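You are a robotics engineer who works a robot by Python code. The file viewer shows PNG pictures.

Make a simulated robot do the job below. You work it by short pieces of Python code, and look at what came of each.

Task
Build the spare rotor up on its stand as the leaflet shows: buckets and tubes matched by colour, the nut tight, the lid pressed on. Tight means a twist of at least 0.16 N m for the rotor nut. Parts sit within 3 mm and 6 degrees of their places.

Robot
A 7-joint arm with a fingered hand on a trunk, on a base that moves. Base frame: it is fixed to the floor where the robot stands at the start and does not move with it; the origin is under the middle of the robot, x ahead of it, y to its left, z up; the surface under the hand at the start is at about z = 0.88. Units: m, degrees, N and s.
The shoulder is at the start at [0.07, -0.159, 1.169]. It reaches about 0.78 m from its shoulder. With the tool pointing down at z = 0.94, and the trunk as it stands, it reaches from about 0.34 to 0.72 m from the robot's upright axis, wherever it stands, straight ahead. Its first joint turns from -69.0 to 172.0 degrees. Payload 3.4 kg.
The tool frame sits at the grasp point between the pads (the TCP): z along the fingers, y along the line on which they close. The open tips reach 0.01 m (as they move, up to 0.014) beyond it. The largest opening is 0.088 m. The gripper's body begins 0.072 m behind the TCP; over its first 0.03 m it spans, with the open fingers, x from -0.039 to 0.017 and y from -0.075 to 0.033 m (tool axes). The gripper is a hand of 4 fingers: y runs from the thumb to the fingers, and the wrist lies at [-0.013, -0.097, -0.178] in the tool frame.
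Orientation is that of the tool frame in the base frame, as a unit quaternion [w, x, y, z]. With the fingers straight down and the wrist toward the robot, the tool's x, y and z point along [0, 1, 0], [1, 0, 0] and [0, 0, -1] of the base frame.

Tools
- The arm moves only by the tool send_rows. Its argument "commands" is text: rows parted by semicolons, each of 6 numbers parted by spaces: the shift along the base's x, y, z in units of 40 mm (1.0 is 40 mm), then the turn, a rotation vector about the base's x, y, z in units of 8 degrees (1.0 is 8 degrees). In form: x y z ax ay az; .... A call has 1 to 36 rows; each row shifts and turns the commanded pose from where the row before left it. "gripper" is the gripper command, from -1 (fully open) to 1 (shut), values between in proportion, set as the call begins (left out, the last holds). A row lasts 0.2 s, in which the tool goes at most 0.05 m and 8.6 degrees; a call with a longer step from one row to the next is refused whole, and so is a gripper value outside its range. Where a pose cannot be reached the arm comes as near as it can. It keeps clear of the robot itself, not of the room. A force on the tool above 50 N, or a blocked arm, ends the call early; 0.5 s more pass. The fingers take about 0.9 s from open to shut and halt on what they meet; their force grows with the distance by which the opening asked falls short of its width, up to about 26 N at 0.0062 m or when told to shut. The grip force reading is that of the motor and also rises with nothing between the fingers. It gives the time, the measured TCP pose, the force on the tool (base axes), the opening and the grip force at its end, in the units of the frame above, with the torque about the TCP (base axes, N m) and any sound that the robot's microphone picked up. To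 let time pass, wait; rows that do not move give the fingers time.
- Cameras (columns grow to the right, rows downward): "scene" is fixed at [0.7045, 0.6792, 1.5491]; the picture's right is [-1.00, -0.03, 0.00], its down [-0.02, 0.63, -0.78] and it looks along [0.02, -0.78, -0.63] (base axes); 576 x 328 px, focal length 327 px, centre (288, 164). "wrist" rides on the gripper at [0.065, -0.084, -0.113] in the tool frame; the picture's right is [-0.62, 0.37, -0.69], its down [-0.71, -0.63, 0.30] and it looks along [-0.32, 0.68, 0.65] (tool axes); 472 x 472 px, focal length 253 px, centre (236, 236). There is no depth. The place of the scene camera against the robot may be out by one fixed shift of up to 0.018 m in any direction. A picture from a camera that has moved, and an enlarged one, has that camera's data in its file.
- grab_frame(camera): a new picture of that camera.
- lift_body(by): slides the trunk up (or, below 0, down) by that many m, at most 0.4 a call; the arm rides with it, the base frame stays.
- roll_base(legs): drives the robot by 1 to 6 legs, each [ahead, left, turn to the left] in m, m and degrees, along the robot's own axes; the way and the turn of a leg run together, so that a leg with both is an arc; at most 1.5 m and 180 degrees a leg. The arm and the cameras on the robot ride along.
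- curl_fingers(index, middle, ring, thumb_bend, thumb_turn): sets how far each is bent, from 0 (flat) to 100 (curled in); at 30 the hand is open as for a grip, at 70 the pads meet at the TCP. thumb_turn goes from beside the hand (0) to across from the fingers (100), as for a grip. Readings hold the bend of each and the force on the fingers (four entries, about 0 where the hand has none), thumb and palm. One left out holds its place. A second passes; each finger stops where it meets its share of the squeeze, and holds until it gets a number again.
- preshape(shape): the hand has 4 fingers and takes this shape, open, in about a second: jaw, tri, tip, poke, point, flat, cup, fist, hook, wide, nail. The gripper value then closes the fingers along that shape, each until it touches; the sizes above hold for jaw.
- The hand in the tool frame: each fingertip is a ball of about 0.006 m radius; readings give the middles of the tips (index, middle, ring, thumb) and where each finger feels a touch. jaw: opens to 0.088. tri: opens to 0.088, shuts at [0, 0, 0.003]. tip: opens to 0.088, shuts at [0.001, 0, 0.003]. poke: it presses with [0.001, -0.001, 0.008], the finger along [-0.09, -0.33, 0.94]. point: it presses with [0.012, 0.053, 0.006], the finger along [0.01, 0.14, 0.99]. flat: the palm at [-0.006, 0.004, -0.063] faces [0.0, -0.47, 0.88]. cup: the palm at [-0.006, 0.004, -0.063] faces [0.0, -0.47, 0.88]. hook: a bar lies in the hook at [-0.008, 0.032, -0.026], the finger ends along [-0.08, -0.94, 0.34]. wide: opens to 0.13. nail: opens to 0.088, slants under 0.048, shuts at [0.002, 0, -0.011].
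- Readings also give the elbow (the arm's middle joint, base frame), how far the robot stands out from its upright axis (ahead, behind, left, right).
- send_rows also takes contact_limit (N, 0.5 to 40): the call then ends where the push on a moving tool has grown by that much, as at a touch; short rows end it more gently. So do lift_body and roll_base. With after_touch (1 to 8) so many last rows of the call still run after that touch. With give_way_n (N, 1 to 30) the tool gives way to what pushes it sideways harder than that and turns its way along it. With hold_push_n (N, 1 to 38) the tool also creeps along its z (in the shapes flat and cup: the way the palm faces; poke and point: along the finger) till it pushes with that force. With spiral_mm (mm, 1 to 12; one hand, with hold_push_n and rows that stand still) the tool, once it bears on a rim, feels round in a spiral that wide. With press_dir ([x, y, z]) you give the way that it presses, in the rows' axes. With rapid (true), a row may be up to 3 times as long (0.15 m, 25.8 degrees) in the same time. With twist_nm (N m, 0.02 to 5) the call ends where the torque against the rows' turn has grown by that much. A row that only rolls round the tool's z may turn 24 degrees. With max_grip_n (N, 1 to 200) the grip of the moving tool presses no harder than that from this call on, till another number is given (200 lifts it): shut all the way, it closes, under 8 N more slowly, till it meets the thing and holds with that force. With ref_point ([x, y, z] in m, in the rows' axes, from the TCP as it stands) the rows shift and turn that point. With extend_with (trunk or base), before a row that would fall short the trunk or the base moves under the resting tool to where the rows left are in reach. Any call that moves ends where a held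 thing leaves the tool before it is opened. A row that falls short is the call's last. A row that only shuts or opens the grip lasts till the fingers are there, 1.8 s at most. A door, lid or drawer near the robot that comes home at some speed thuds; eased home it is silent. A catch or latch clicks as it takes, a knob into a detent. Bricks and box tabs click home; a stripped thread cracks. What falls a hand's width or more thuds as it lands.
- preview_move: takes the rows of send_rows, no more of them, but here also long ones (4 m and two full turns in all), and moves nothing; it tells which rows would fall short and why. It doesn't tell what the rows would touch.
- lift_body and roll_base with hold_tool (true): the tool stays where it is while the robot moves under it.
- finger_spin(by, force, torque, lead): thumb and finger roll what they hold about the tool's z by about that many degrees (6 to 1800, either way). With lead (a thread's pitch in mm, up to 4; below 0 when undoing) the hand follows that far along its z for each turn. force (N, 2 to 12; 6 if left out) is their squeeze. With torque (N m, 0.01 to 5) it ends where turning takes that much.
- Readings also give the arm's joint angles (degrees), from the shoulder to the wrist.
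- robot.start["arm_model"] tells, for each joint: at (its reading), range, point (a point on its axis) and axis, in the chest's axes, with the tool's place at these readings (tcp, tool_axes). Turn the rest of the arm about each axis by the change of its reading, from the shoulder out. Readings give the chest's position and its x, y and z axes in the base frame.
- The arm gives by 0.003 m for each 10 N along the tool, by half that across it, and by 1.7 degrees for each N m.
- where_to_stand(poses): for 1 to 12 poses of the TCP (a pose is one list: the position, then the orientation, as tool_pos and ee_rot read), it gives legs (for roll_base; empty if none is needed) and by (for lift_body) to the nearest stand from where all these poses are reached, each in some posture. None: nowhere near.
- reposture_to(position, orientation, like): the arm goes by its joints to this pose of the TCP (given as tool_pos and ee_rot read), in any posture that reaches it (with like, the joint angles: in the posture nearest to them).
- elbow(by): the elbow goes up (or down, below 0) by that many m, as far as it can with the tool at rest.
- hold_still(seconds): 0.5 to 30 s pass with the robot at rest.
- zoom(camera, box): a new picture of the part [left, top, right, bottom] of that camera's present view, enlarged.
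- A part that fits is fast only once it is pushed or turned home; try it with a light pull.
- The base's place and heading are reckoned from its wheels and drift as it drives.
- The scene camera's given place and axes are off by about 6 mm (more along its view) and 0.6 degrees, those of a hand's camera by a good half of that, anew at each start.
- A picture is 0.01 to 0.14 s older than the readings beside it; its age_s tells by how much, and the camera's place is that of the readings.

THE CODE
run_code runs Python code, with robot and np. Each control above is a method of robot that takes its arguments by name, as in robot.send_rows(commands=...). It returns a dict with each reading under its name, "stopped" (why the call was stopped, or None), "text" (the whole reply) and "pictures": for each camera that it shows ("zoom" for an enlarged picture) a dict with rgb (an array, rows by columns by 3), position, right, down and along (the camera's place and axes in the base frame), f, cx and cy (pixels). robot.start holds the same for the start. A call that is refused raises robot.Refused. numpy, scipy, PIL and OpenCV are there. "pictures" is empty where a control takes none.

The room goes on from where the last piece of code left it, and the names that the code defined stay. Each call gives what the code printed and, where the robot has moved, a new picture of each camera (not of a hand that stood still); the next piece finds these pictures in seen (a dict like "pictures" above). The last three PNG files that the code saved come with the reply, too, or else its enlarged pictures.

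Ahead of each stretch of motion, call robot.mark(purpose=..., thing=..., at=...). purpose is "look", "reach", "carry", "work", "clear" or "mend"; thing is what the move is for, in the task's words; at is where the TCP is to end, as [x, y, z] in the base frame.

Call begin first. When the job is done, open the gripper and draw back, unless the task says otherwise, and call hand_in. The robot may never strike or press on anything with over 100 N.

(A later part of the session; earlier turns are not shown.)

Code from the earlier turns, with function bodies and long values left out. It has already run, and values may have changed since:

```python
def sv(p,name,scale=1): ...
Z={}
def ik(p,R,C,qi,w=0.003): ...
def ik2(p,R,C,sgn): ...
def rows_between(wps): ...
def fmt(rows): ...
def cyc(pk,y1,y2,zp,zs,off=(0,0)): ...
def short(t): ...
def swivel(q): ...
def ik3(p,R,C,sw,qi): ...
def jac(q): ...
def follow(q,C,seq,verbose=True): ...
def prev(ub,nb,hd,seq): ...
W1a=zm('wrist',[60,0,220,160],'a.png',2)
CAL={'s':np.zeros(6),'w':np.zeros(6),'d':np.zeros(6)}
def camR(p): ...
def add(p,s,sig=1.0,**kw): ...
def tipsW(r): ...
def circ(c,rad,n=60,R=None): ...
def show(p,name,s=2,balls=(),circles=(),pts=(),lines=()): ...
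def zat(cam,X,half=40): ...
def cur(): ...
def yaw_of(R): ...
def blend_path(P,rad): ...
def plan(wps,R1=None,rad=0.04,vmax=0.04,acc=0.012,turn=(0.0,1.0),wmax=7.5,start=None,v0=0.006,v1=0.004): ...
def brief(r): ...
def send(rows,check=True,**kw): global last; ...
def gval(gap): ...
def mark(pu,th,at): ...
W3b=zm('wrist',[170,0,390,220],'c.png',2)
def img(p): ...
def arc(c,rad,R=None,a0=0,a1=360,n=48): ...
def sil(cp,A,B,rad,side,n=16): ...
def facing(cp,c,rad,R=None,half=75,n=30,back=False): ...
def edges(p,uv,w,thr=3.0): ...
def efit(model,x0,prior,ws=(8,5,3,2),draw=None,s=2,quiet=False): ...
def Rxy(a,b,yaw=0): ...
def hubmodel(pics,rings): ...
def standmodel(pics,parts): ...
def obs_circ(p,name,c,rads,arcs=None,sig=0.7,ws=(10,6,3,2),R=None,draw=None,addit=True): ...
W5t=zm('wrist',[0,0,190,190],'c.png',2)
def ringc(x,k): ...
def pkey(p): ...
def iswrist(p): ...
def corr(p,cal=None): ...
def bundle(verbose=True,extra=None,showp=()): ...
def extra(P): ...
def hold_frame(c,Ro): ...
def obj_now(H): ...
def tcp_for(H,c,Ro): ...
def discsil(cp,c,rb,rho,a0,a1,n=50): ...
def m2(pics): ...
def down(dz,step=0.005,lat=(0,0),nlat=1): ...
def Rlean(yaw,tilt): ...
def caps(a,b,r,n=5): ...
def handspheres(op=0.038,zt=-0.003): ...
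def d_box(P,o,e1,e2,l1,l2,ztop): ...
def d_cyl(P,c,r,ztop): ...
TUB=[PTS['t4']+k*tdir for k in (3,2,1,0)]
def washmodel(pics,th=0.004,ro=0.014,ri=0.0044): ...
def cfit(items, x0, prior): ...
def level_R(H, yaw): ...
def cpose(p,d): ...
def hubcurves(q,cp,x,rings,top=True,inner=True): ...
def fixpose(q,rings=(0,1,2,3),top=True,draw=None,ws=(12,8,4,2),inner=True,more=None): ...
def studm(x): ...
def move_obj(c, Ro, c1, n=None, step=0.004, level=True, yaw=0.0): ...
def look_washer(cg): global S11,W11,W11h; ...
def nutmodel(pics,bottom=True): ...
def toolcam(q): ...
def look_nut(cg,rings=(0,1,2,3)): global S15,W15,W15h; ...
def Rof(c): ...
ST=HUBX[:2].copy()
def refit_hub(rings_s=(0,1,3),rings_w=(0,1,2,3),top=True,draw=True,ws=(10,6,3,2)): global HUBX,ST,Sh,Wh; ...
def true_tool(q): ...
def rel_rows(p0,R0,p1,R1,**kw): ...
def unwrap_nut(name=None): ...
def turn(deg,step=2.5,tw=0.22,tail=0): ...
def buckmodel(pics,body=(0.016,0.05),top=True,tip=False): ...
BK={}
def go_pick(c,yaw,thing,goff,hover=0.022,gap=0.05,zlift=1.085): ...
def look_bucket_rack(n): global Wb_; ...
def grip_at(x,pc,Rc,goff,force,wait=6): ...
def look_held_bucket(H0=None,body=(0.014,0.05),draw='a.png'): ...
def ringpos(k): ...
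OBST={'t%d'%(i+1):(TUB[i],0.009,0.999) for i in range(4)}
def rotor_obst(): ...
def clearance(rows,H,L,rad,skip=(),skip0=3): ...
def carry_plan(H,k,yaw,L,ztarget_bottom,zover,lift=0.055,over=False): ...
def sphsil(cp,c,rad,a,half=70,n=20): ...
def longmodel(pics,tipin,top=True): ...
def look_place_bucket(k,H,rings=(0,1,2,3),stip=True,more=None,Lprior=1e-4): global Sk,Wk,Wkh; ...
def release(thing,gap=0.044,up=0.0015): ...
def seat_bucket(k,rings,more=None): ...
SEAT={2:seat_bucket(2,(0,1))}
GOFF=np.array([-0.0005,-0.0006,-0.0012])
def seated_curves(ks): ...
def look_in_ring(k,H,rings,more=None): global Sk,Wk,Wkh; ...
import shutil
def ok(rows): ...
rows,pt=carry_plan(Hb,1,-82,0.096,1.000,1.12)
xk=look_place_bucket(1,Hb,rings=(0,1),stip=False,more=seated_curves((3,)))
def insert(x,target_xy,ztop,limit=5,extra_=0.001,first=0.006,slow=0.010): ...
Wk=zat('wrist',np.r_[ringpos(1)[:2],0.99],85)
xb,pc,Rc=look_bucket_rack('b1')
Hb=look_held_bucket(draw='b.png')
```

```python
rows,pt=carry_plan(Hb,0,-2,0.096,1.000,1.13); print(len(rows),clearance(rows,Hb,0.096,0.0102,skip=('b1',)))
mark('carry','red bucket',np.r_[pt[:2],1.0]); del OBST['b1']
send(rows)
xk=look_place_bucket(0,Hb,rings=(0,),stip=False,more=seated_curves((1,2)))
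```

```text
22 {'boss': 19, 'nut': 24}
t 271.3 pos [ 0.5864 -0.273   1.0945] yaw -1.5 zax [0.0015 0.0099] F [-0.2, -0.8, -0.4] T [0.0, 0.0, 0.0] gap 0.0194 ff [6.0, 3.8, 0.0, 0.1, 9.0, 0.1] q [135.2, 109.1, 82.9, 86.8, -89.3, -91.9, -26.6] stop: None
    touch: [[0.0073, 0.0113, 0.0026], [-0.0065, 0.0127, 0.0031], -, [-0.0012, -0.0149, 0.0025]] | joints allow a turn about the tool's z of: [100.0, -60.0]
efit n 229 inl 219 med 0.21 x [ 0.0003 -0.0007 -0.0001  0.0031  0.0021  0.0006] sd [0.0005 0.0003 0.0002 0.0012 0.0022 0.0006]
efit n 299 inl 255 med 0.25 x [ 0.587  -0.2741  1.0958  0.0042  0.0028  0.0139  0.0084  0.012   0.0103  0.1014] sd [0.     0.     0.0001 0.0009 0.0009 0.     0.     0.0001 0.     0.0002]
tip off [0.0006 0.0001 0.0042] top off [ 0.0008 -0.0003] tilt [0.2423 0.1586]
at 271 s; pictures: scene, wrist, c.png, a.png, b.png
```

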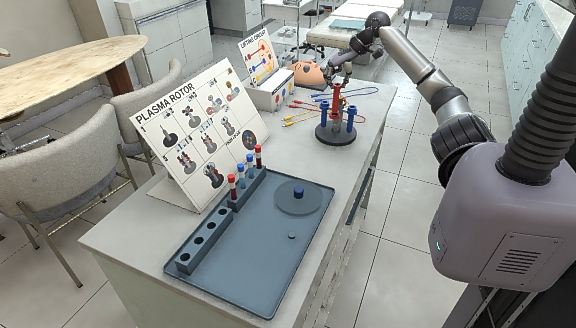

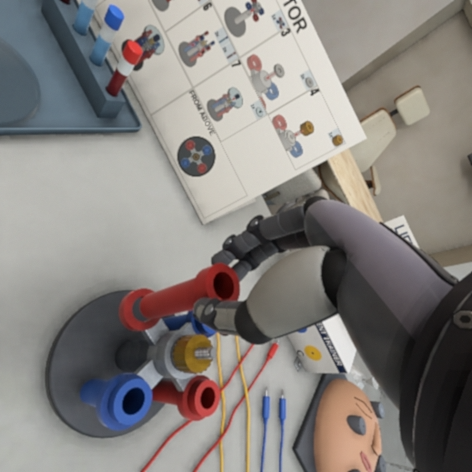

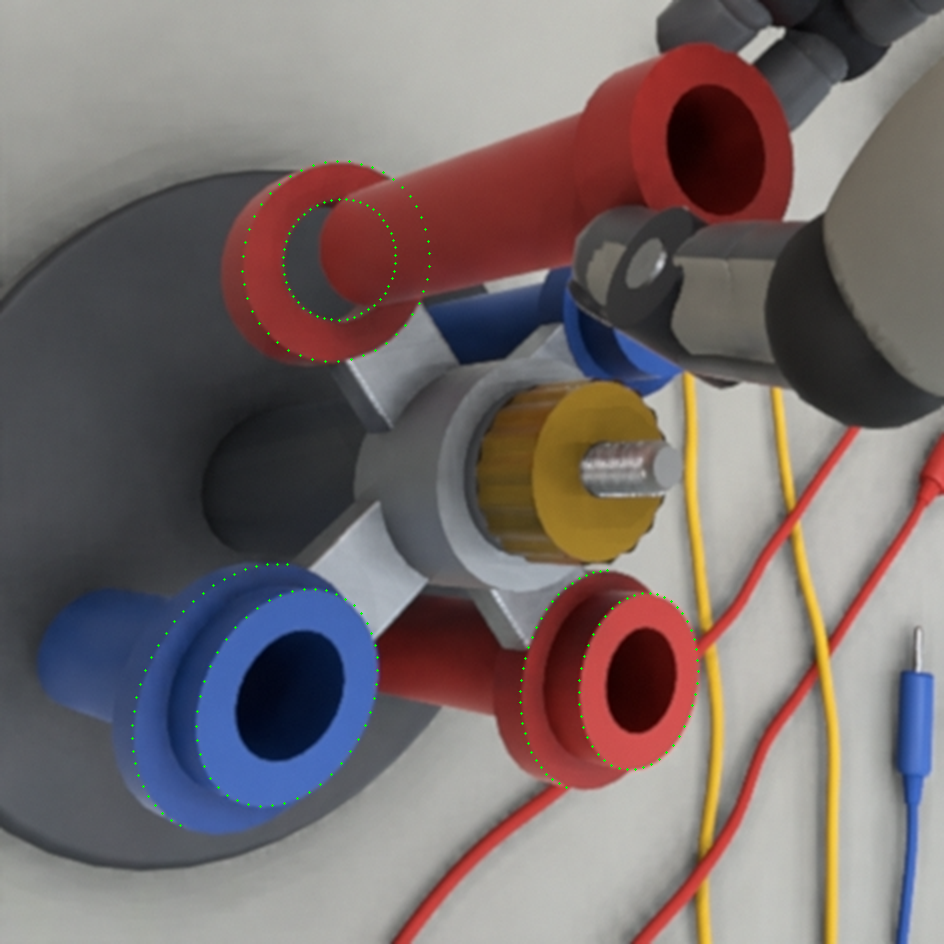

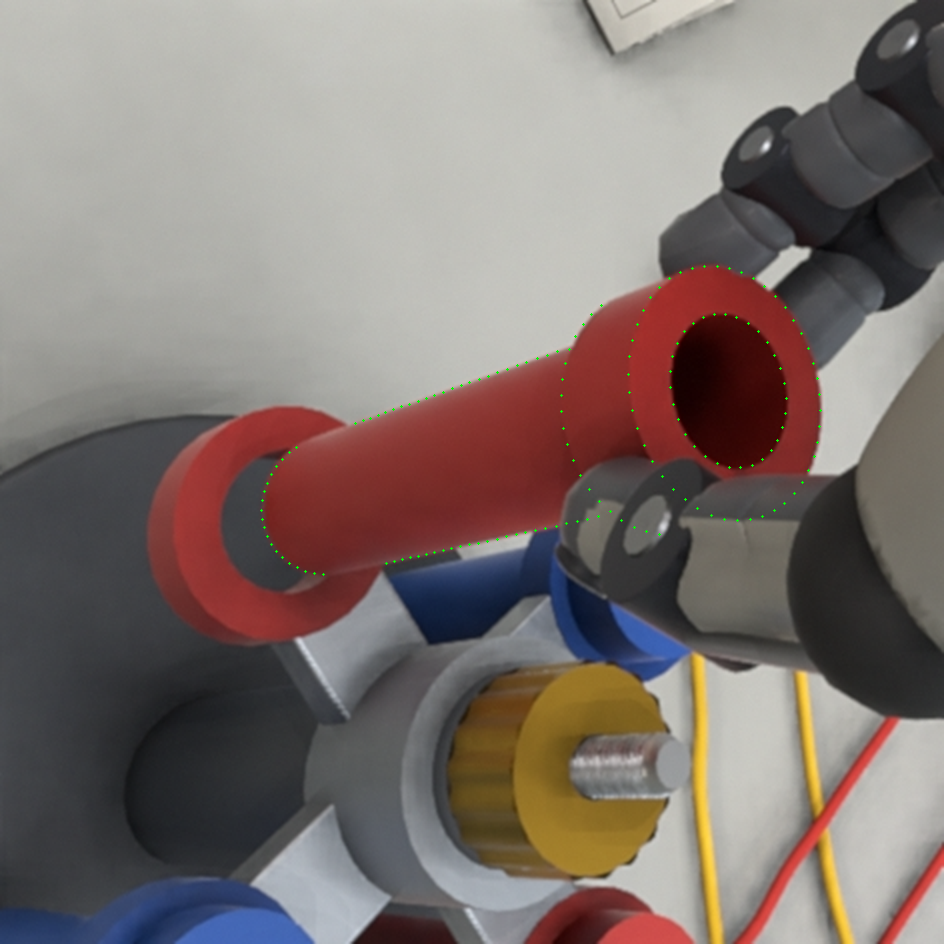

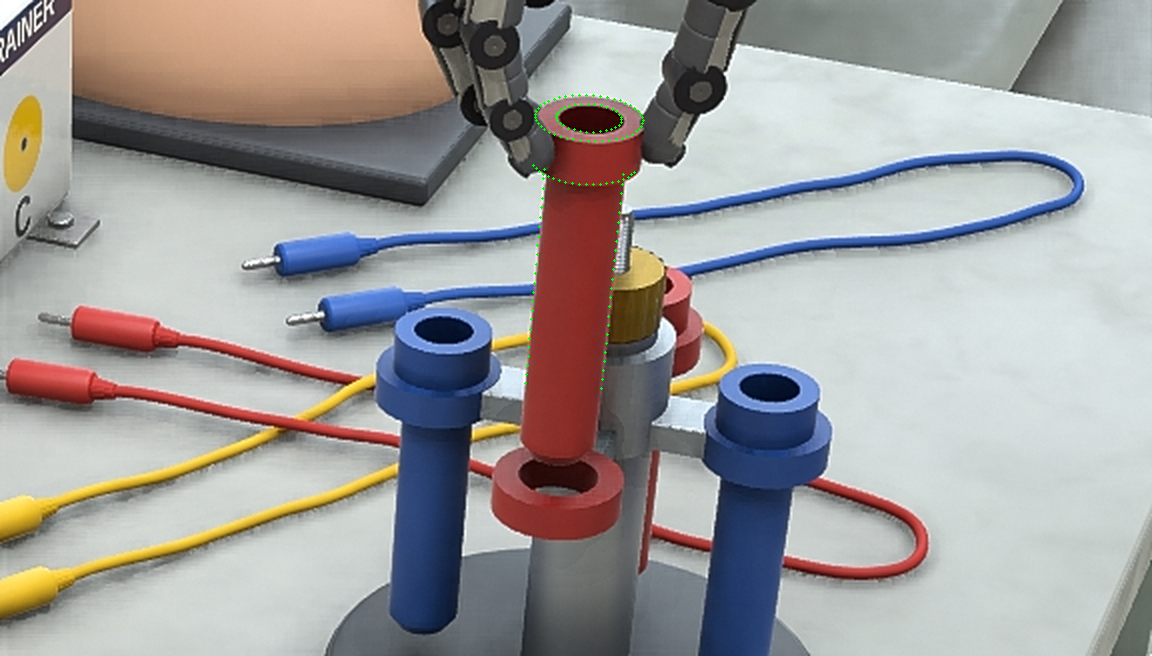

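```python
zt=insert(xk,ringpos(0)[:2],1.0021)
assert abs(zt-1.0021)<0.003
release('red bucket',up=0.0008,gap=0.042)
SEAT[0]=seat_bucket(0,(),more=seated_curves((1,))); OBST['B0']=(ringpos(0),0.014,1.003)
def tubemodel(pics,body=(0.022,0.06),captop=True):
    cps=[corr(q) for q in pics]
    def m(x):
        c=x[:3]; R=Rxy(x[3],x[4]); a=R[:,2]; rc,hc,rb=x[5:8]; out=[]
        for q,cp in zip(pics,cps):
            if captop: out+=[(q,cp,facing(cp,c-a*0.0004,rc-0.0003,R,half=80,n=24,back=True))]
            out+=[(q,cp,facing(cp,c-a*hc,rc,R,half=70,n=20))]+[(q,cp,sil(cp,c-a*0.003,c-a*(hc-0.002),rc,sd,10)) for sd in (1,-1)]
            out+=[(q,cp,sil(cp,c-a*(body[0]+(0.006 if iswrist(q) else 0)),c-a*body[1],rb,sd,24)) for sd in (1,-1)]
        return out
    return m
TB={}
for i,n in enumerate(('t1','t2','t3','t4')):
    pics=[Z['tubes']]+([W1a,W5t] if i>1 else [W1a] if i==1 else [W3b])
    TB[n]=efit(tubemodel(pics),np.r_[TUB[i],0,0,0.0088,0.018,0.0075],[.002]*3+[.02,.02,.001,.002,.001],ws=(6,4,3,2),draw=[(Z['tubes'],'b.png')])
```

```text
t 276.2 pos [ 0.5859 -0.2731  1.0024] yaw -1.5 zax [ 0.0042 -0.0015] F [0.2, -0.2, 1.8] T [-0.01, 0.04, -0.01] gap 0.0195 ff [5.5, 4.4, 0.0, 0.1, 9.0, 0.0] q [132.1, 117.7, 72.1, 91.2, -89.6, -78.1, -31.2] stop: None
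    touch: [[0.0068, 0.0106, 0.0047], [-0.0074, 0.0114, 0.0034], -, [0.0003, -0.015, 0.0024]] | joints allow a turn about the tool's z of: [130.0, -120.0]
top now about 1.003655658504015 aim 1.0021
t 277.8 pos [ 0.586  -0.2733  1.0025] yaw -1.5 zax [ 0.0042 -0.0015] F [-0.1, 1.0, 0.2] T [0.01, -0.02, 0.0] gap 0.0435 ff [0.0, 0.1, 0.0, 0.1, 0.0, 0.1] q [132.1, 117.7, 72.2, 91.2, -89.6, -78.2, -31.1] stop: None
    joints allow a turn about the tool's z of: [130.0, -120.0]
efit n 78 inl 77 med 0.23 x [ 0.0001 -0.0014  0.0019  0.011   0.0011 -0.0001] sd [0.0003 0.0005 0.0005 0.0042 0.0024 0.002 ]
efit n 177 inl 128 med 0.36 x [ 0.5856 -0.2735  1.0034  0.0185  0.0134] sd [0.0001 0.0001 0.0002 0.0023 0.0021]
seat [-0.0006  0.0003  0.0013] [1.0596 0.7654]
efit n 211 inl 189 med 0.22 x [ 0.8727  0.0589  1.0003 -0.0014 -0.0103  0.0088  0.0179  0.0078] sd [0.0001 0.0002 0.0001 0.0077 0.0034 0.     0.0001 0.0001]
efit n 191 inl 176 med 0.02 x [ 0.855   0.0147  0.9995 -0.0049  0.0004  0.0089  0.0177  0.0079] sd [0.0001 0.0001 0.0001 0.0022 0.0027 0.0001 0.0001 0.    ]
efit n 333 inl 306 med 0.23 x [ 0.837  -0.0287  0.9996  0.0052  0.0015  0.0088  0.0178  0.0078] sd [0.0001 0.     0.0001 0.0014 0.0021 0.     0.0001 0.    ]
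efit n 335 inl 293 med 0.24 x [ 0.8191 -0.0723  0.9993  0.0019  0.003   0.009   0.0175  0.0076] sd [0.0001 0.0001 0.0001 0.0015 0.0022 0.     0.0001 0.    ]
at 278 s; pictures: scene, wrist, a.png, b.png
```

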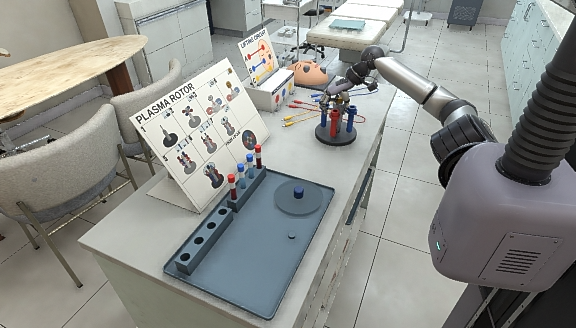

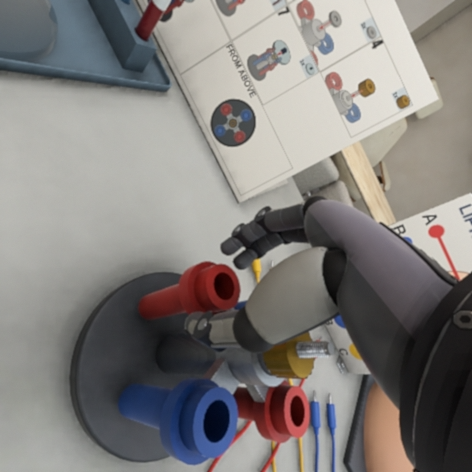

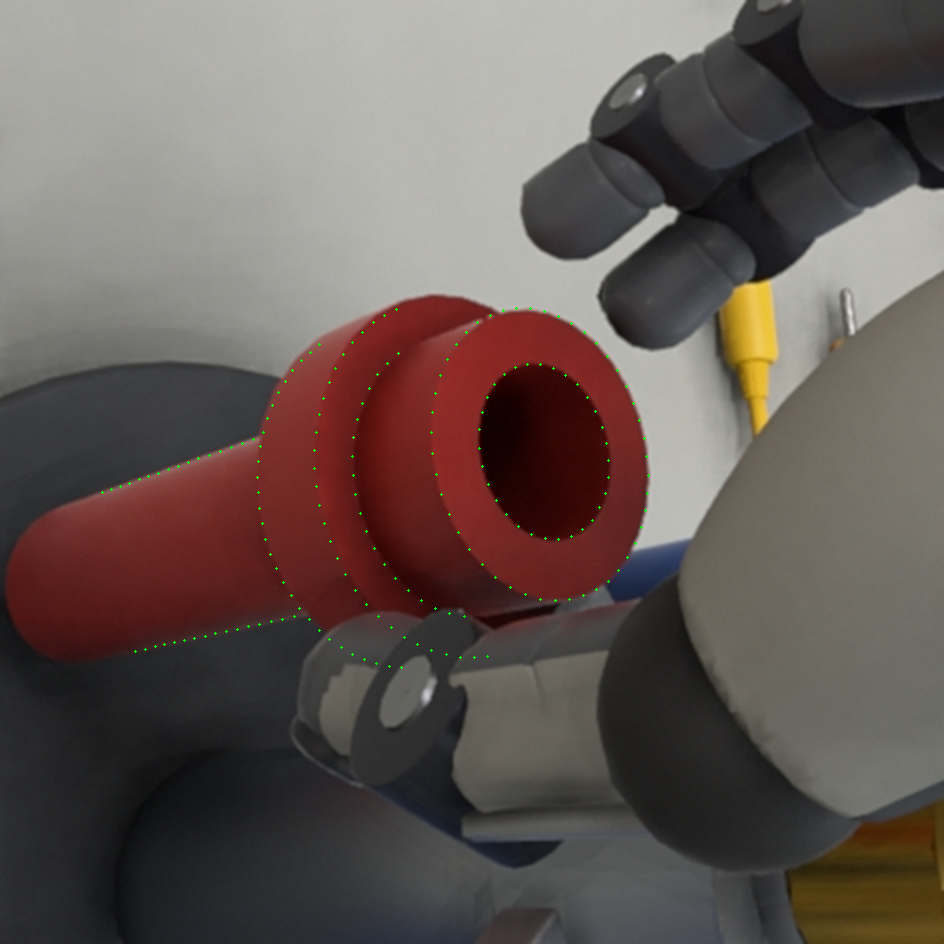

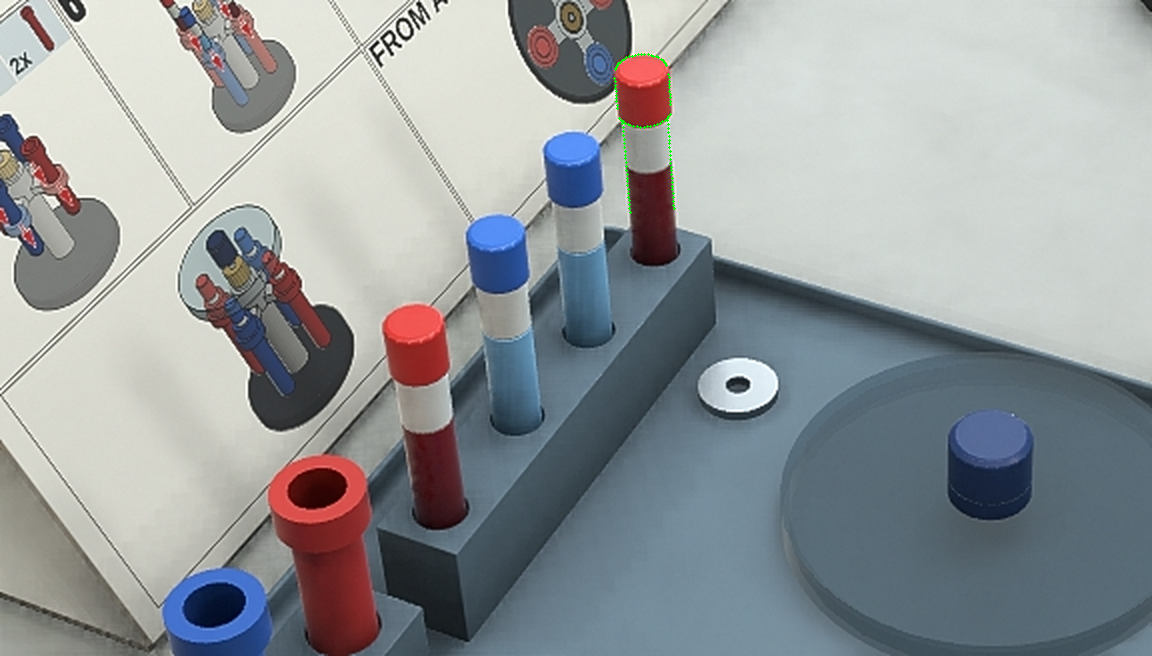

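```python
def scene_buckets(ks,draw='b.png'):
    S=zat('scene',np.r_[ST,0.985],27.4); cp=corr(S); out={}
    for k in ks:
        rp=ringpos(k)
        def m(x):
            c=x[:3]; R=Rxy(x[3],x[4]); a=R[:,2]
            return [(S,cp,arc(c,0.0140,R)),(S,cp,arc(c,0.0084,R,n=32)),(S,cp,facing(cp,c-a*0.012,0.014,R,half=70,n=20))]+[(S,cp,sil(cp,c-a*0.035,c-a*0.08,0.0102,sd,16)) for sd in (1,-1)]
        x=efit(m,np.r_[rp+[0,0,0.012],0,0],[.001,.0004,.001,.003,.02],ws=(5,3,2),quiet=True,draw=[(S,draw)] if draw else None); print(k,x[:3]-rp-[0,0,0.012],np.degrees(x[3:5])); out[k]=x
    return out
sb=scene_buckets((3,1,0))
SEAT[0]=sb[0].copy(); SEAT[0][2]=1.0021; SEAT[0][3:5]=0
TD=np.array([0.0089,0.0178,0.0078])
TOFF=np.array([-0.0004,-0.0006,-0.005])
def look_tube_rack(n):
    x=TB[n]; q=zat('wrist',x[:3]-[0,0,0.02],70)
    x=efit(tubemodel([q],body=(0.02,0.07)),np.r_[x[:5],TD],[.002]*3+[.003,.003,1e-5,1e-5,1e-5],ws=(12,8,4,2),draw=[(q,'a.png')])
    pc,Rc=toolcam(q); print('vs earlier',x[:3]-TB[n][:3],'in tool',Rc.T@(x[:3]-pc)); return x,pc,Rc
t=go_pick(TB['t4'][:3],-25,'red tube',TOFF,gap=0.036,hover=0.024)
xb,pc,Rc=look_tube_rack('t4')
```

```text
3 [-0.0008  0.     -0.0006] [-0.0568  0.1418]
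1 [ 0.0007 -0.0001  0.    ] [0.1433 0.0078]
0 [-0.0006 -0.0001  0.0002] [0.0705 0.2948]
t 281.3 pos [ 0.8204 -0.0722  1.0177] yaw -25.3 zax [-0.0004  0.0044] F [0.2, 0.4, -0.5] T [0.0, 0.01, -0.04] gap 0.0373 ff [0.0, 0.1, 0.0, 0.0, 0.0, 0.1] q [117.7, 72.8, 63.0, 104.1, -111.7, -63.9, 54.7] stop: None
    joints allow a turn about the tool's z of: [140.0, -130.0]
efit n 112 inl 86 med 0.28 x [ 0.8203 -0.0723  0.9998  0.0008  0.0106  0.0089  0.0178  0.0079] sd [0.0001 0.0002 0.0003 0.0036 0.0022 0.     0.     0.    ]
vs earlier [ 0.0012 -0.      0.0004] in tool [-0.0007 -0.0029  0.0162]
at 281 s; pictures: scene, wrist, b.png, a.png
```

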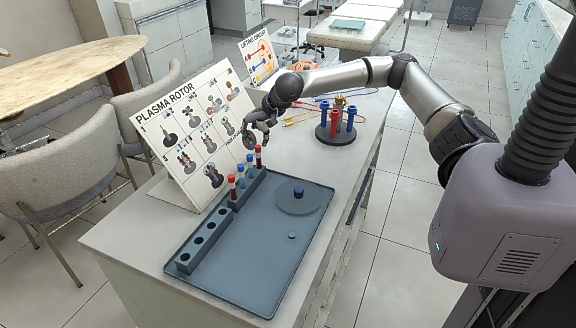

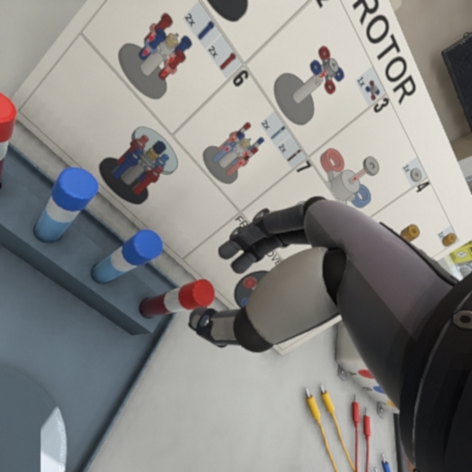

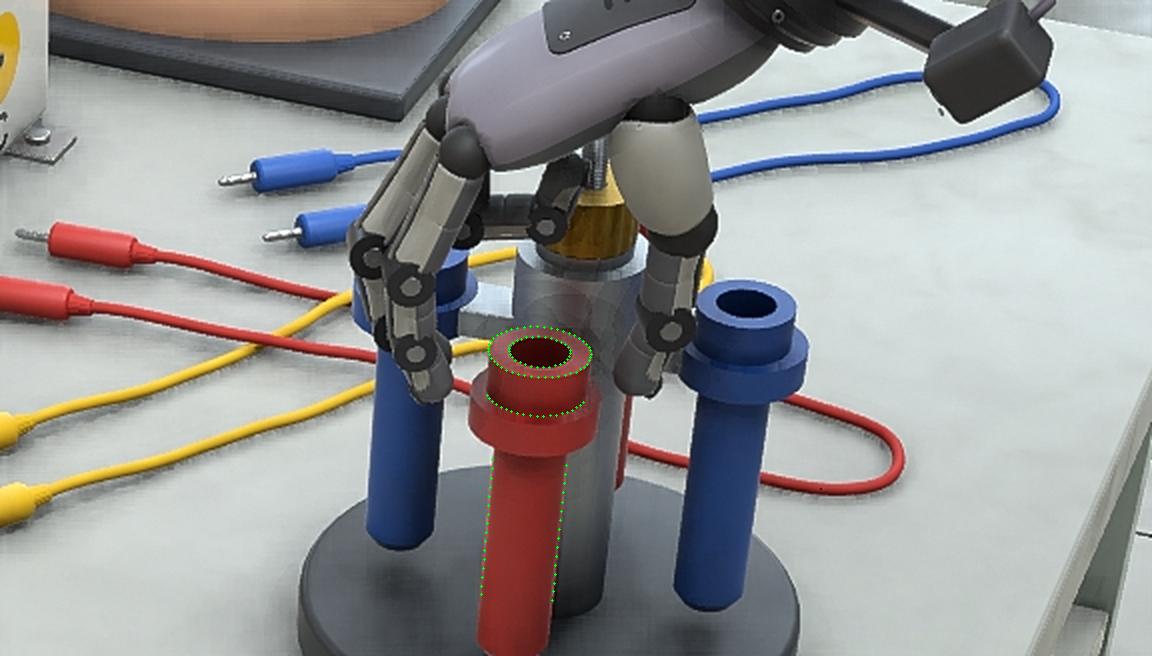

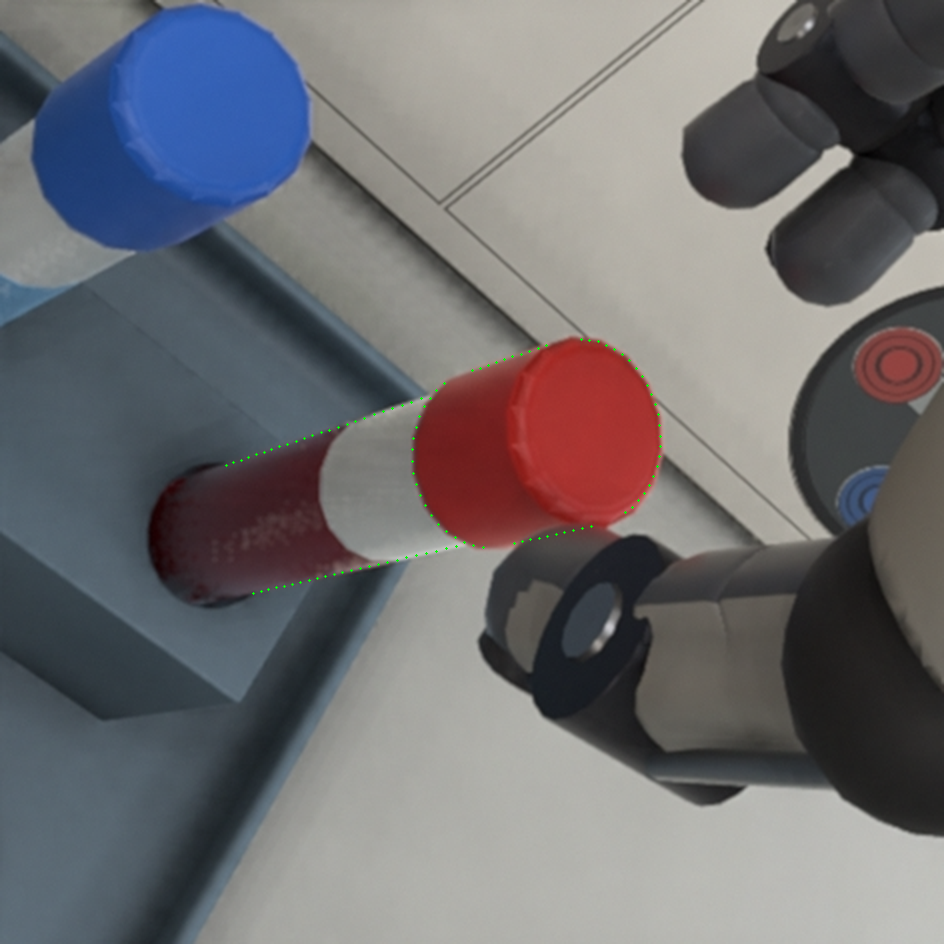

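```python
sb=scene_buckets((3,1,0),draw=None)
def look_held_tube(draw='b.png'):
    p,R=cur(); c=p+R@TOFF
    q=zat('wrist',c-[0,0,0.03],70)
    x=efit(tubemodel([q],body=(0.02,0.07)),np.r_[c,0,0,TD],[.002]*3+[.03,.03,1e-5,1e-5,1e-5],ws=(14,10,6,3,2),draw=[(q,draw)])
    pc,Rc=toolcam(q); H=(Rc.T@(x[:3]-pc),Rc.T@Rxy(x[3],x[4])); print('in tool',H[0],'axis',H[1][:,2]); return H
grip_at(xb,pc,Rc,TOFF,9,wait=5)
Ht=look_held_tube()
```

```text
3 [-0.0008 -0.     -0.0005] [0.0615 0.0912]
1 [ 0.0007 -0.0001  0.    ] [0.1292 0.0276]
0 [-0.0007 -0.0001  0.0003] [0.0606 0.2767]
t 282.4 pos [ 0.8187 -0.0736  0.9969] yaw -25.3 zax [-0.0004  0.0044] F [0.8, 0.1, -0.2] T [0.02, -0.01, 0.01] gap 0.0373 ff [0.0, 0.0, 0.0, 0.0, 0.0, 0.0] q [116.1, 73.6, 61.4, 105.3, -114.1, -61.6, 56.7] stop: None
    joints allow a turn about the tool's z of: [150.0, -140.0]
t 284.7 pos [ 0.8188 -0.0736  0.9971] yaw -25.3 zax [-0.0004  0.0044] F [0.9, -1.0, -0.9] T [0.01, 0.02, 0.0] gap 0.0117 ff [4.3, 3.7, 0.1, 0.1, 7.8, 0.0] q [116.1, 73.6, 61.4, 105.3, -114.1, -61.6, 56.7] stop: None
    mean force: [0.08, -0.06, 0.23] | touch: [[0.0055, 0.0072, 0.0028], [-0.0057, 0.0056, 0.0041], -, [0.001, -0.0101, 0.002]] | joints allow a turn about the tool's z of: [150.0, -140.0]
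[[0.0072, 0.0095, 0.0022], [-0.0079, 0.0097, 0.003], [-0.0214, -0.0063, -0.0518], [0.0005, -0.0138, 0.0014]] 9.0
efit n 100 inl 85 med 0.21 x [ 0.8178 -0.0688  1.0027 -0.06   -0.0236  0.0089  0.0178  0.0079] sd [0.0002 0.0004 0.0004 0.0141 0.0079 0.     0.     0.    ]
in tool [ 0.0021 -0.0027 -0.0063] axis [ 0.0499 -0.0515 -0.9974]
at 285 s; pictures: scene, wrist, b.png
```

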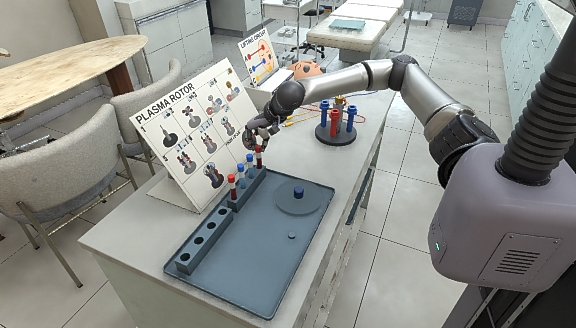

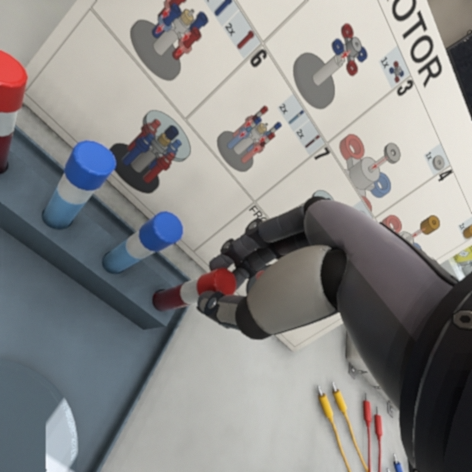

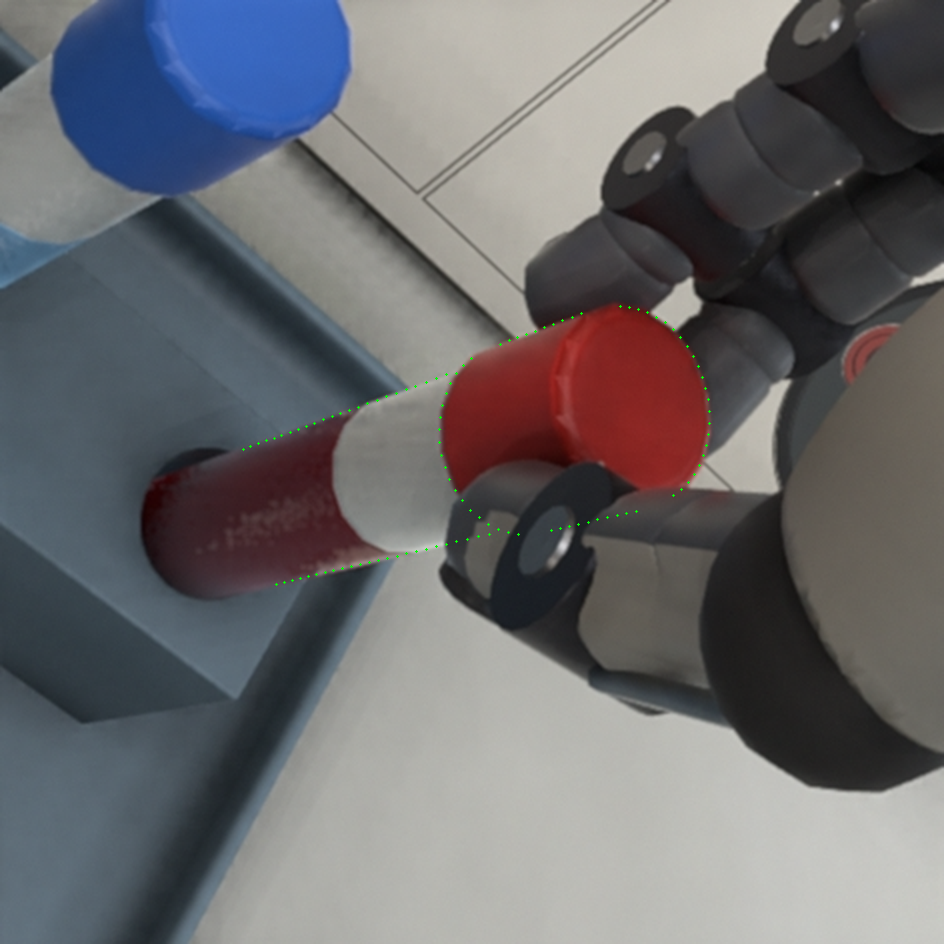

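```python
def look_held_tube(draw='b.png'):
    p,R=cur(); c=p+R@TOFF
    q=zat('wrist',c-[0,0,0.03],70); cp=corr(q)
    base=tubemodel([q],body=(0.02,0.07))
    # the foot stands in the rack's hole: tie the lean to that
    def full(y):
        a=(y-foot); a/=np.linalg.norm(a); return np.r_[y,-a[1],a[0],TD]
    y=efit(lambda y:base(full(y)),c,[.0015,.0015,.0005],ws=(14,10,6,3,2),draw=[(q,draw)]); x=full(y)
    pc,Rc=toolcam(q); H=(Rc.T@(x[:3]-pc),Rc.T@Rxy(x[3],x[4])); print('in tool',H[0],'axis',H[1][:,2]); return H
foot=xb[:3]-[0,0,0.11]
Ht=look_held_tube()
TL=0.113
def bucktop(k): return np.r_[SEAT[k][:2],1.0021]
def carry_tube(H,k,yaw,zover,name,colour,zb=1.011):
    rows,pt=carry_plan(H,k,yaw,TL,zb,zover); cl=clearance(rows,H,TL,0.0078,skip=(name,)); print(len(rows),cl)
    assert min(list(cl.values())+[99])>=5
    mark('carry',colour+' tube',np.r_[pt[:2],1.025]); send(rows); OBST.pop(name,None)
carry_tube(Ht,2,-15,1.185,'t4','red')
c,Ro=obj_now(Ht)
Wk=zat('wrist',c-[0,0,0.055],85); Sk=zat('scene',c-[0,0,0.065],27.4); sv(Wk,'a.png',2); sv(Sk,'b.png',2)
```

```text
efit n 100 inl 63 med 0.43 x [ 0.8179 -0.0696  1.0023] sd [0.0001 0.0002 0.0002]
in tool [ 0.0015 -0.0023 -0.0059] axis [ 0.0185 -0.0343 -0.9992]
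17 {'t3': 30, 'B2': 8, 'boss': 22, 'nut': 26, 'stud': 25}
t 289.4 pos [ 0.5548 -0.3642  1.1167] yaw -14.9 zax [-0.0311  0.024 ] F [0.3, -1.6, -1.3] T [0.03, -0.01, -0.01] gap 0.0104 ff [4.3, 4.3, 0.0, 0.0, 7.5, 0.1] q [146.5, 98.8, 79.5, 60.6, -101.3, -95.6, -32.1] stop: None
    touch: [[0.0049, 0.0073, 0.0029], [-0.0051, 0.0063, 0.0026], -, [-0.0004, -0.0109, 0.0016]] | joints allow a turn about the tool's z of: [110.0, -30.0]
at 289 s; pictures: scene, wrist, a.png, b.png
```

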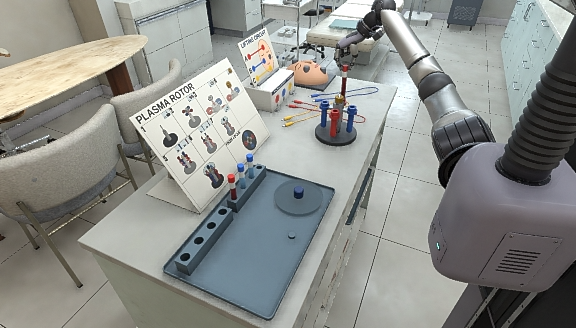

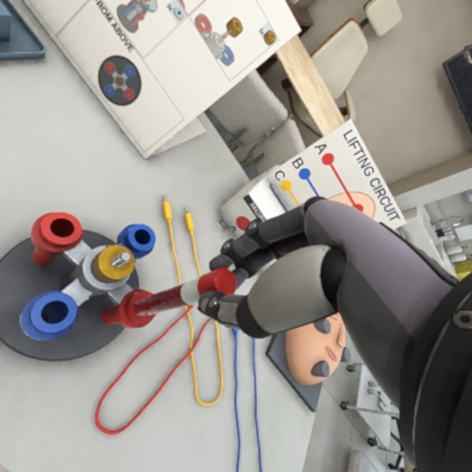

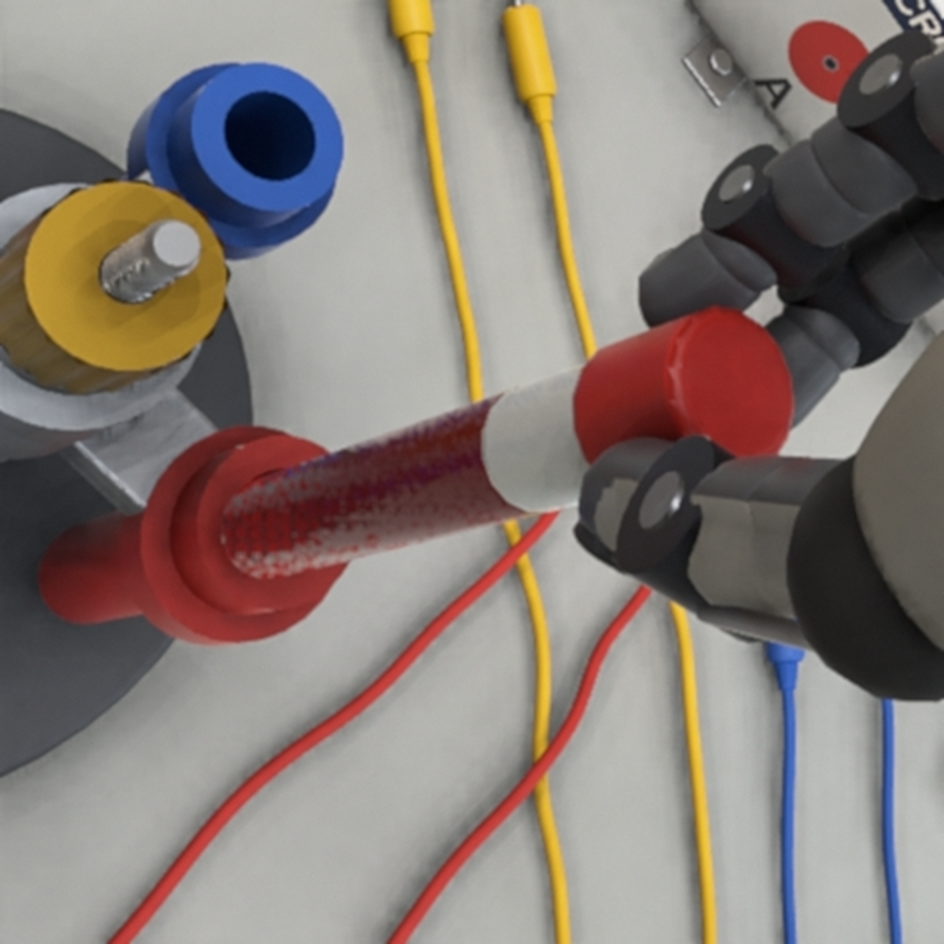

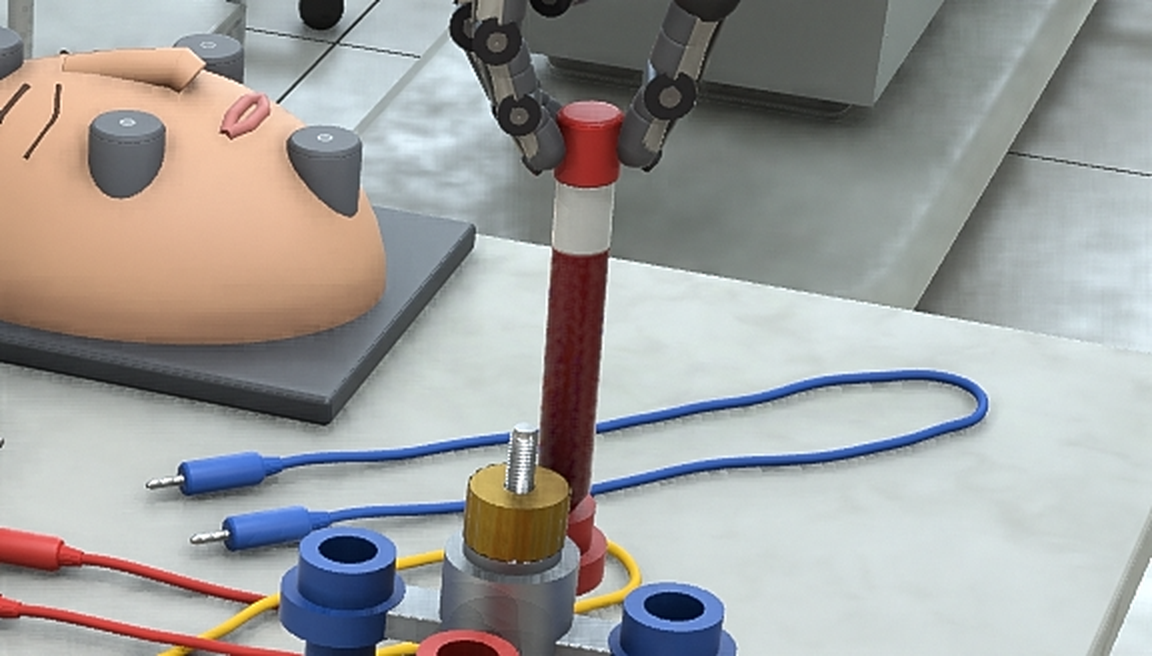

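```python
for k in (3,1,0): SEAT[k][0]=sb[k][0]; SEAT[k][2]=1.0021; SEAT[k][3:5]=0
SEAT[2][2]=1.0021
def rotor_curves(q,cp,xy,ks,filled=(),nut=True):
    out=[]
    for k in ks:
        c=np.r_[xy[k],1.0021]; rp=ringpos(k)
        out+=[(q,cp,facing(cp,rp,0.018,half=80)),(q,cp,facing(cp,c-[0,0,0.012],0.014,half=70,n=20))]
        out+=[(q,cp,facing(cp,c,0.014,half=110,n=30))] if k in filled else [(q,cp,arc(c,0.0140)),(q,cp,arc(c,0.0084,n=32))]
    if nut: out+=[(q,cp,facing(cp,np.r_[ST,1.0102],0.0191,half=80))]
    return out
def fix_rotor(ks_w,ks_s,filled=(),draw='c.png'):
    q=zat('wrist',np.r_[ST,0.995],100); S=zat('scene',np.r_[ST,0.99],27.4); cs=corr(S)
    def m(x):
        xy={k:x[6+2*k:8+2*k] for k in range(4)}
        return rotor_curves(q,cpose(q,x[:6]),xy,ks_w,filled)+rotor_curves(S,cs,xy,ks_s,filled,nut=False)
    x=efit(m,np.r_[np.zeros(6),np.ravel([SEAT[k][:2] for k in range(4)])],[.001]*3+[.002]*3+[.0002]*8,ws=(10,6,4,2),draw=[(q,draw)],quiet=True)
    CAL['p'][pkey(q)]=x[:6]; print('pose fix',x[:6])
    for k in range(4): SEAT[k][:2]=x[6+2*k:8+2*k]
    print('buckets off rings',[np.round((SEAT[k][:2]-ringpos(k)[:2])*1e3,1) for k in range(4)])
def look_place_tube(k,H,ks_w,ks_s,filled=(),body=(0.021,0.095)):
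    global Wk,Sk
    fix_rotor(ks_w,ks_s,filled)
    c,Ro=obj_now(H); Wk=zat('wrist',c-[0,0,0.055],85); Sk=zat('scene',c-[0,0,0.065],27.4)
    pt_,Rt_=true_tool(Wk); c=pt_+Rt_@H[0]; a=Rt_@H[1][:,2]
    x=efit(tubemodel([Wk,Sk],body=body),np.r_[c,-a[1],a[0],TD],[.002]*3+[.03,.03,1e-5,1e-5,1e-5],ws=(14,10,6,4,3,2),draw=[(Wk,'a.png'),(Sk,'b.png')])
    a=Rxy(x[3],x[4])[:,2]; tip=x[:3]-a*TL
    print('tip off',tip-bucktop(k),'top off',x[:2]-bucktop(k)[:2],'tilt',np.degrees(x[3:5])); return x
xt=look_place_tube(2,Ht,(0,1,2,3),(0,1,3),filled=(2,))
```

```text
pose fix [-0.0006 -0.0004 -0.001   0.0009 -0.0053 -0.0015]
buckets off rings [array([-0.6, -0.7]), array([ 0.9, -0.1]), array([ 0.7, -0.1]), array([-0.7,  0.6])]
efit n 216 inl 181 med 0.25 x [ 0.5554 -0.3628  1.1206  0.0104  0.0285  0.0089  0.0178  0.0078] sd [0.0001 0.0001 0.0001 0.0016 0.0011 0.     0.     0.    ]
tip off [-0.0032  0.0031  0.0056] top off [0.0001 0.002 ] tilt [0.5972 1.6337]
at 289 s; pictures: c.png, a.png, b.png
```

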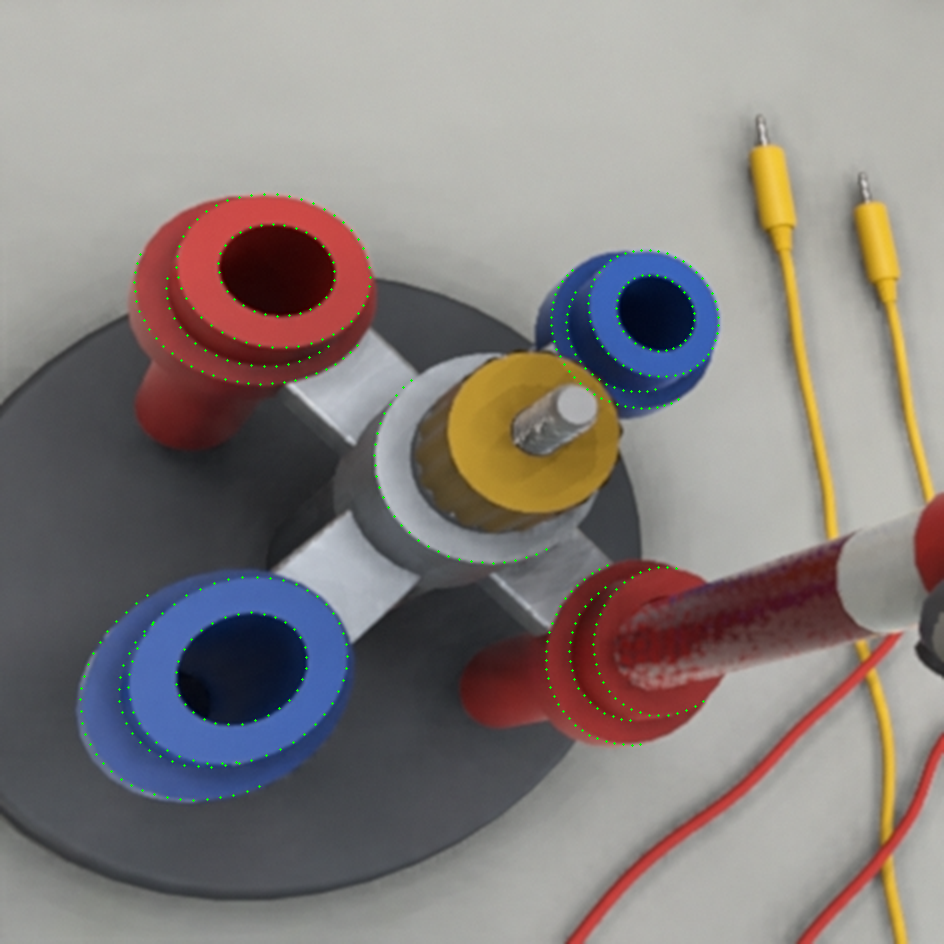

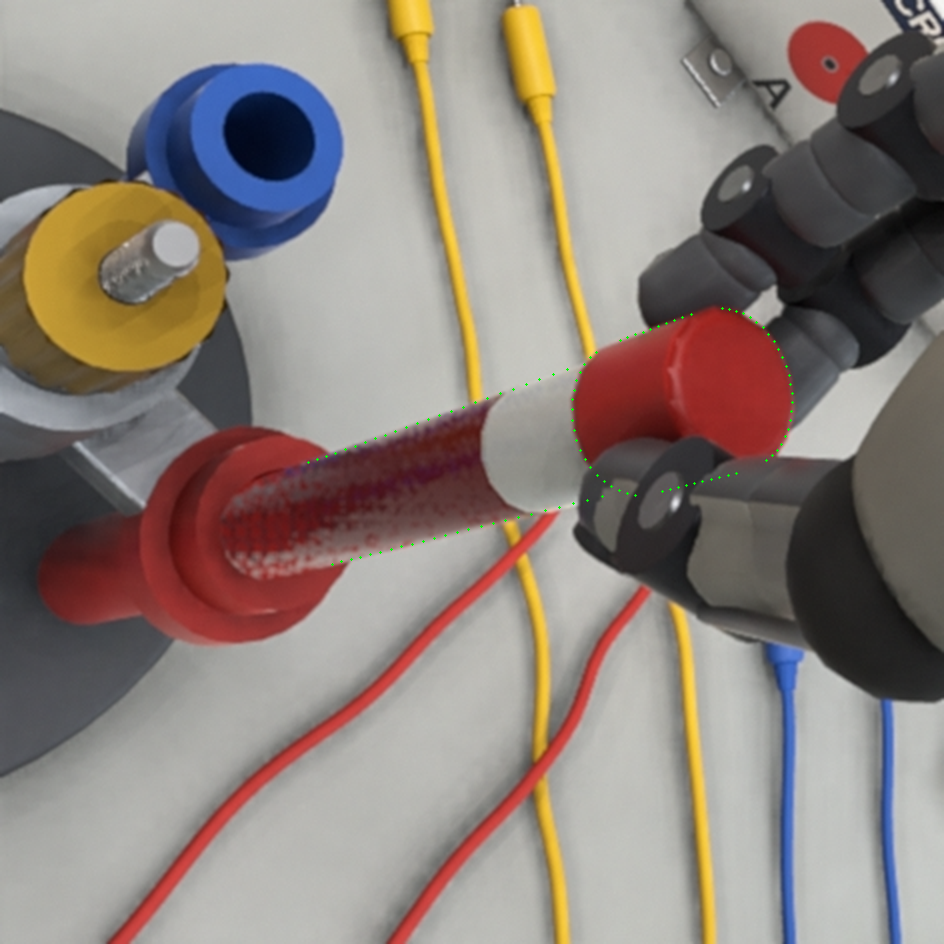

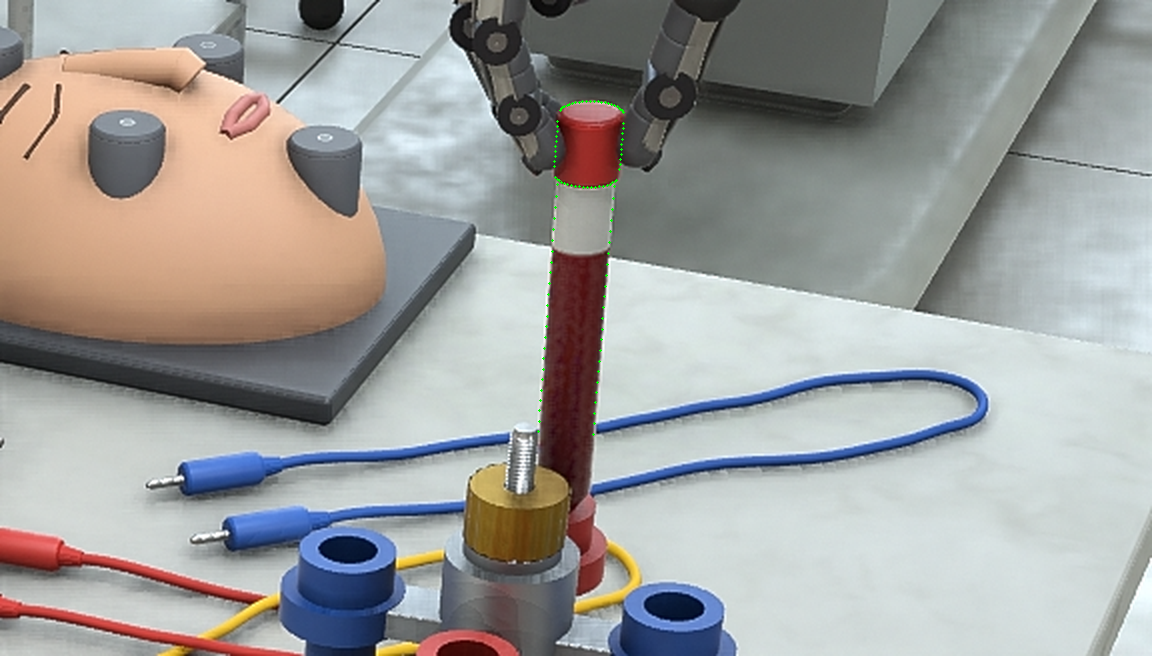

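```python
def align_tube(x,k,dz=0.003):
    global Ht
    pt_,Rt_=true_tool(Wk); Ht=(Rt_.T@(x[:3]-pt_),Rt_.T@Rxy(x[3],x[4])); print('in tool',Ht[0],Ht[1][:,2])
    send(move_obj(x[:3],Rxy(x[3],x[4]),np.r_[bucktop(k)[:2],x[2]-dz],n=2),check=False)
align_tube(xt,2)
xt=look_place_tube(2,Ht,(0,1,2,3),(0,1,3),filled=(2,))
```

```text
in tool [ 0.0006 -0.0005 -0.0047] [ 0.0152 -0.0009 -0.9999]
t 290.2 pos [ 0.5545 -0.3655  1.1146] yaw -14.8 zax [-0.005   0.0163] F [-0.5, 1.0, -0.8] T [0.0, -0.01, 0.01] gap 0.0108 ff [5.0, 3.9, 0.0, 0.0, 8.0, 0.1] q [146.7, 99.8, 79.6, 61.0, -100.8, -94.3, -32.6] stop: None
    touch: [[0.0061, 0.007, 0.003], [-0.0054, 0.006, 0.0033], -, [0.0008, -0.009, 0.0022]] | joints allow a turn about the tool's z of: [110.0, -30.0]
pose fix [-0.0017 -0.0003 -0.0005  0.0015 -0.0048 -0.0018]
buckets off rings [array([-0.6, -0.7]), array([ 0.9, -0.1]), array([ 0.6, -0.1]), array([-0.7,  0.6])]
efit n 214 inl 182 med 0.24 x [ 0.5561 -0.3651  1.1179  0.0078  0.0174  0.0089  0.0178  0.0077] sd [0.0001 0.0001 0.0001 0.0016 0.0012 0.     0.     0.    ]
tip off [-0.0012  0.0005  0.0029] top off [ 0.0008 -0.0003] tilt [0.4451 0.9991]
at 290 s; pictures: scene, wrist, c.png, a.png, b.png
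```

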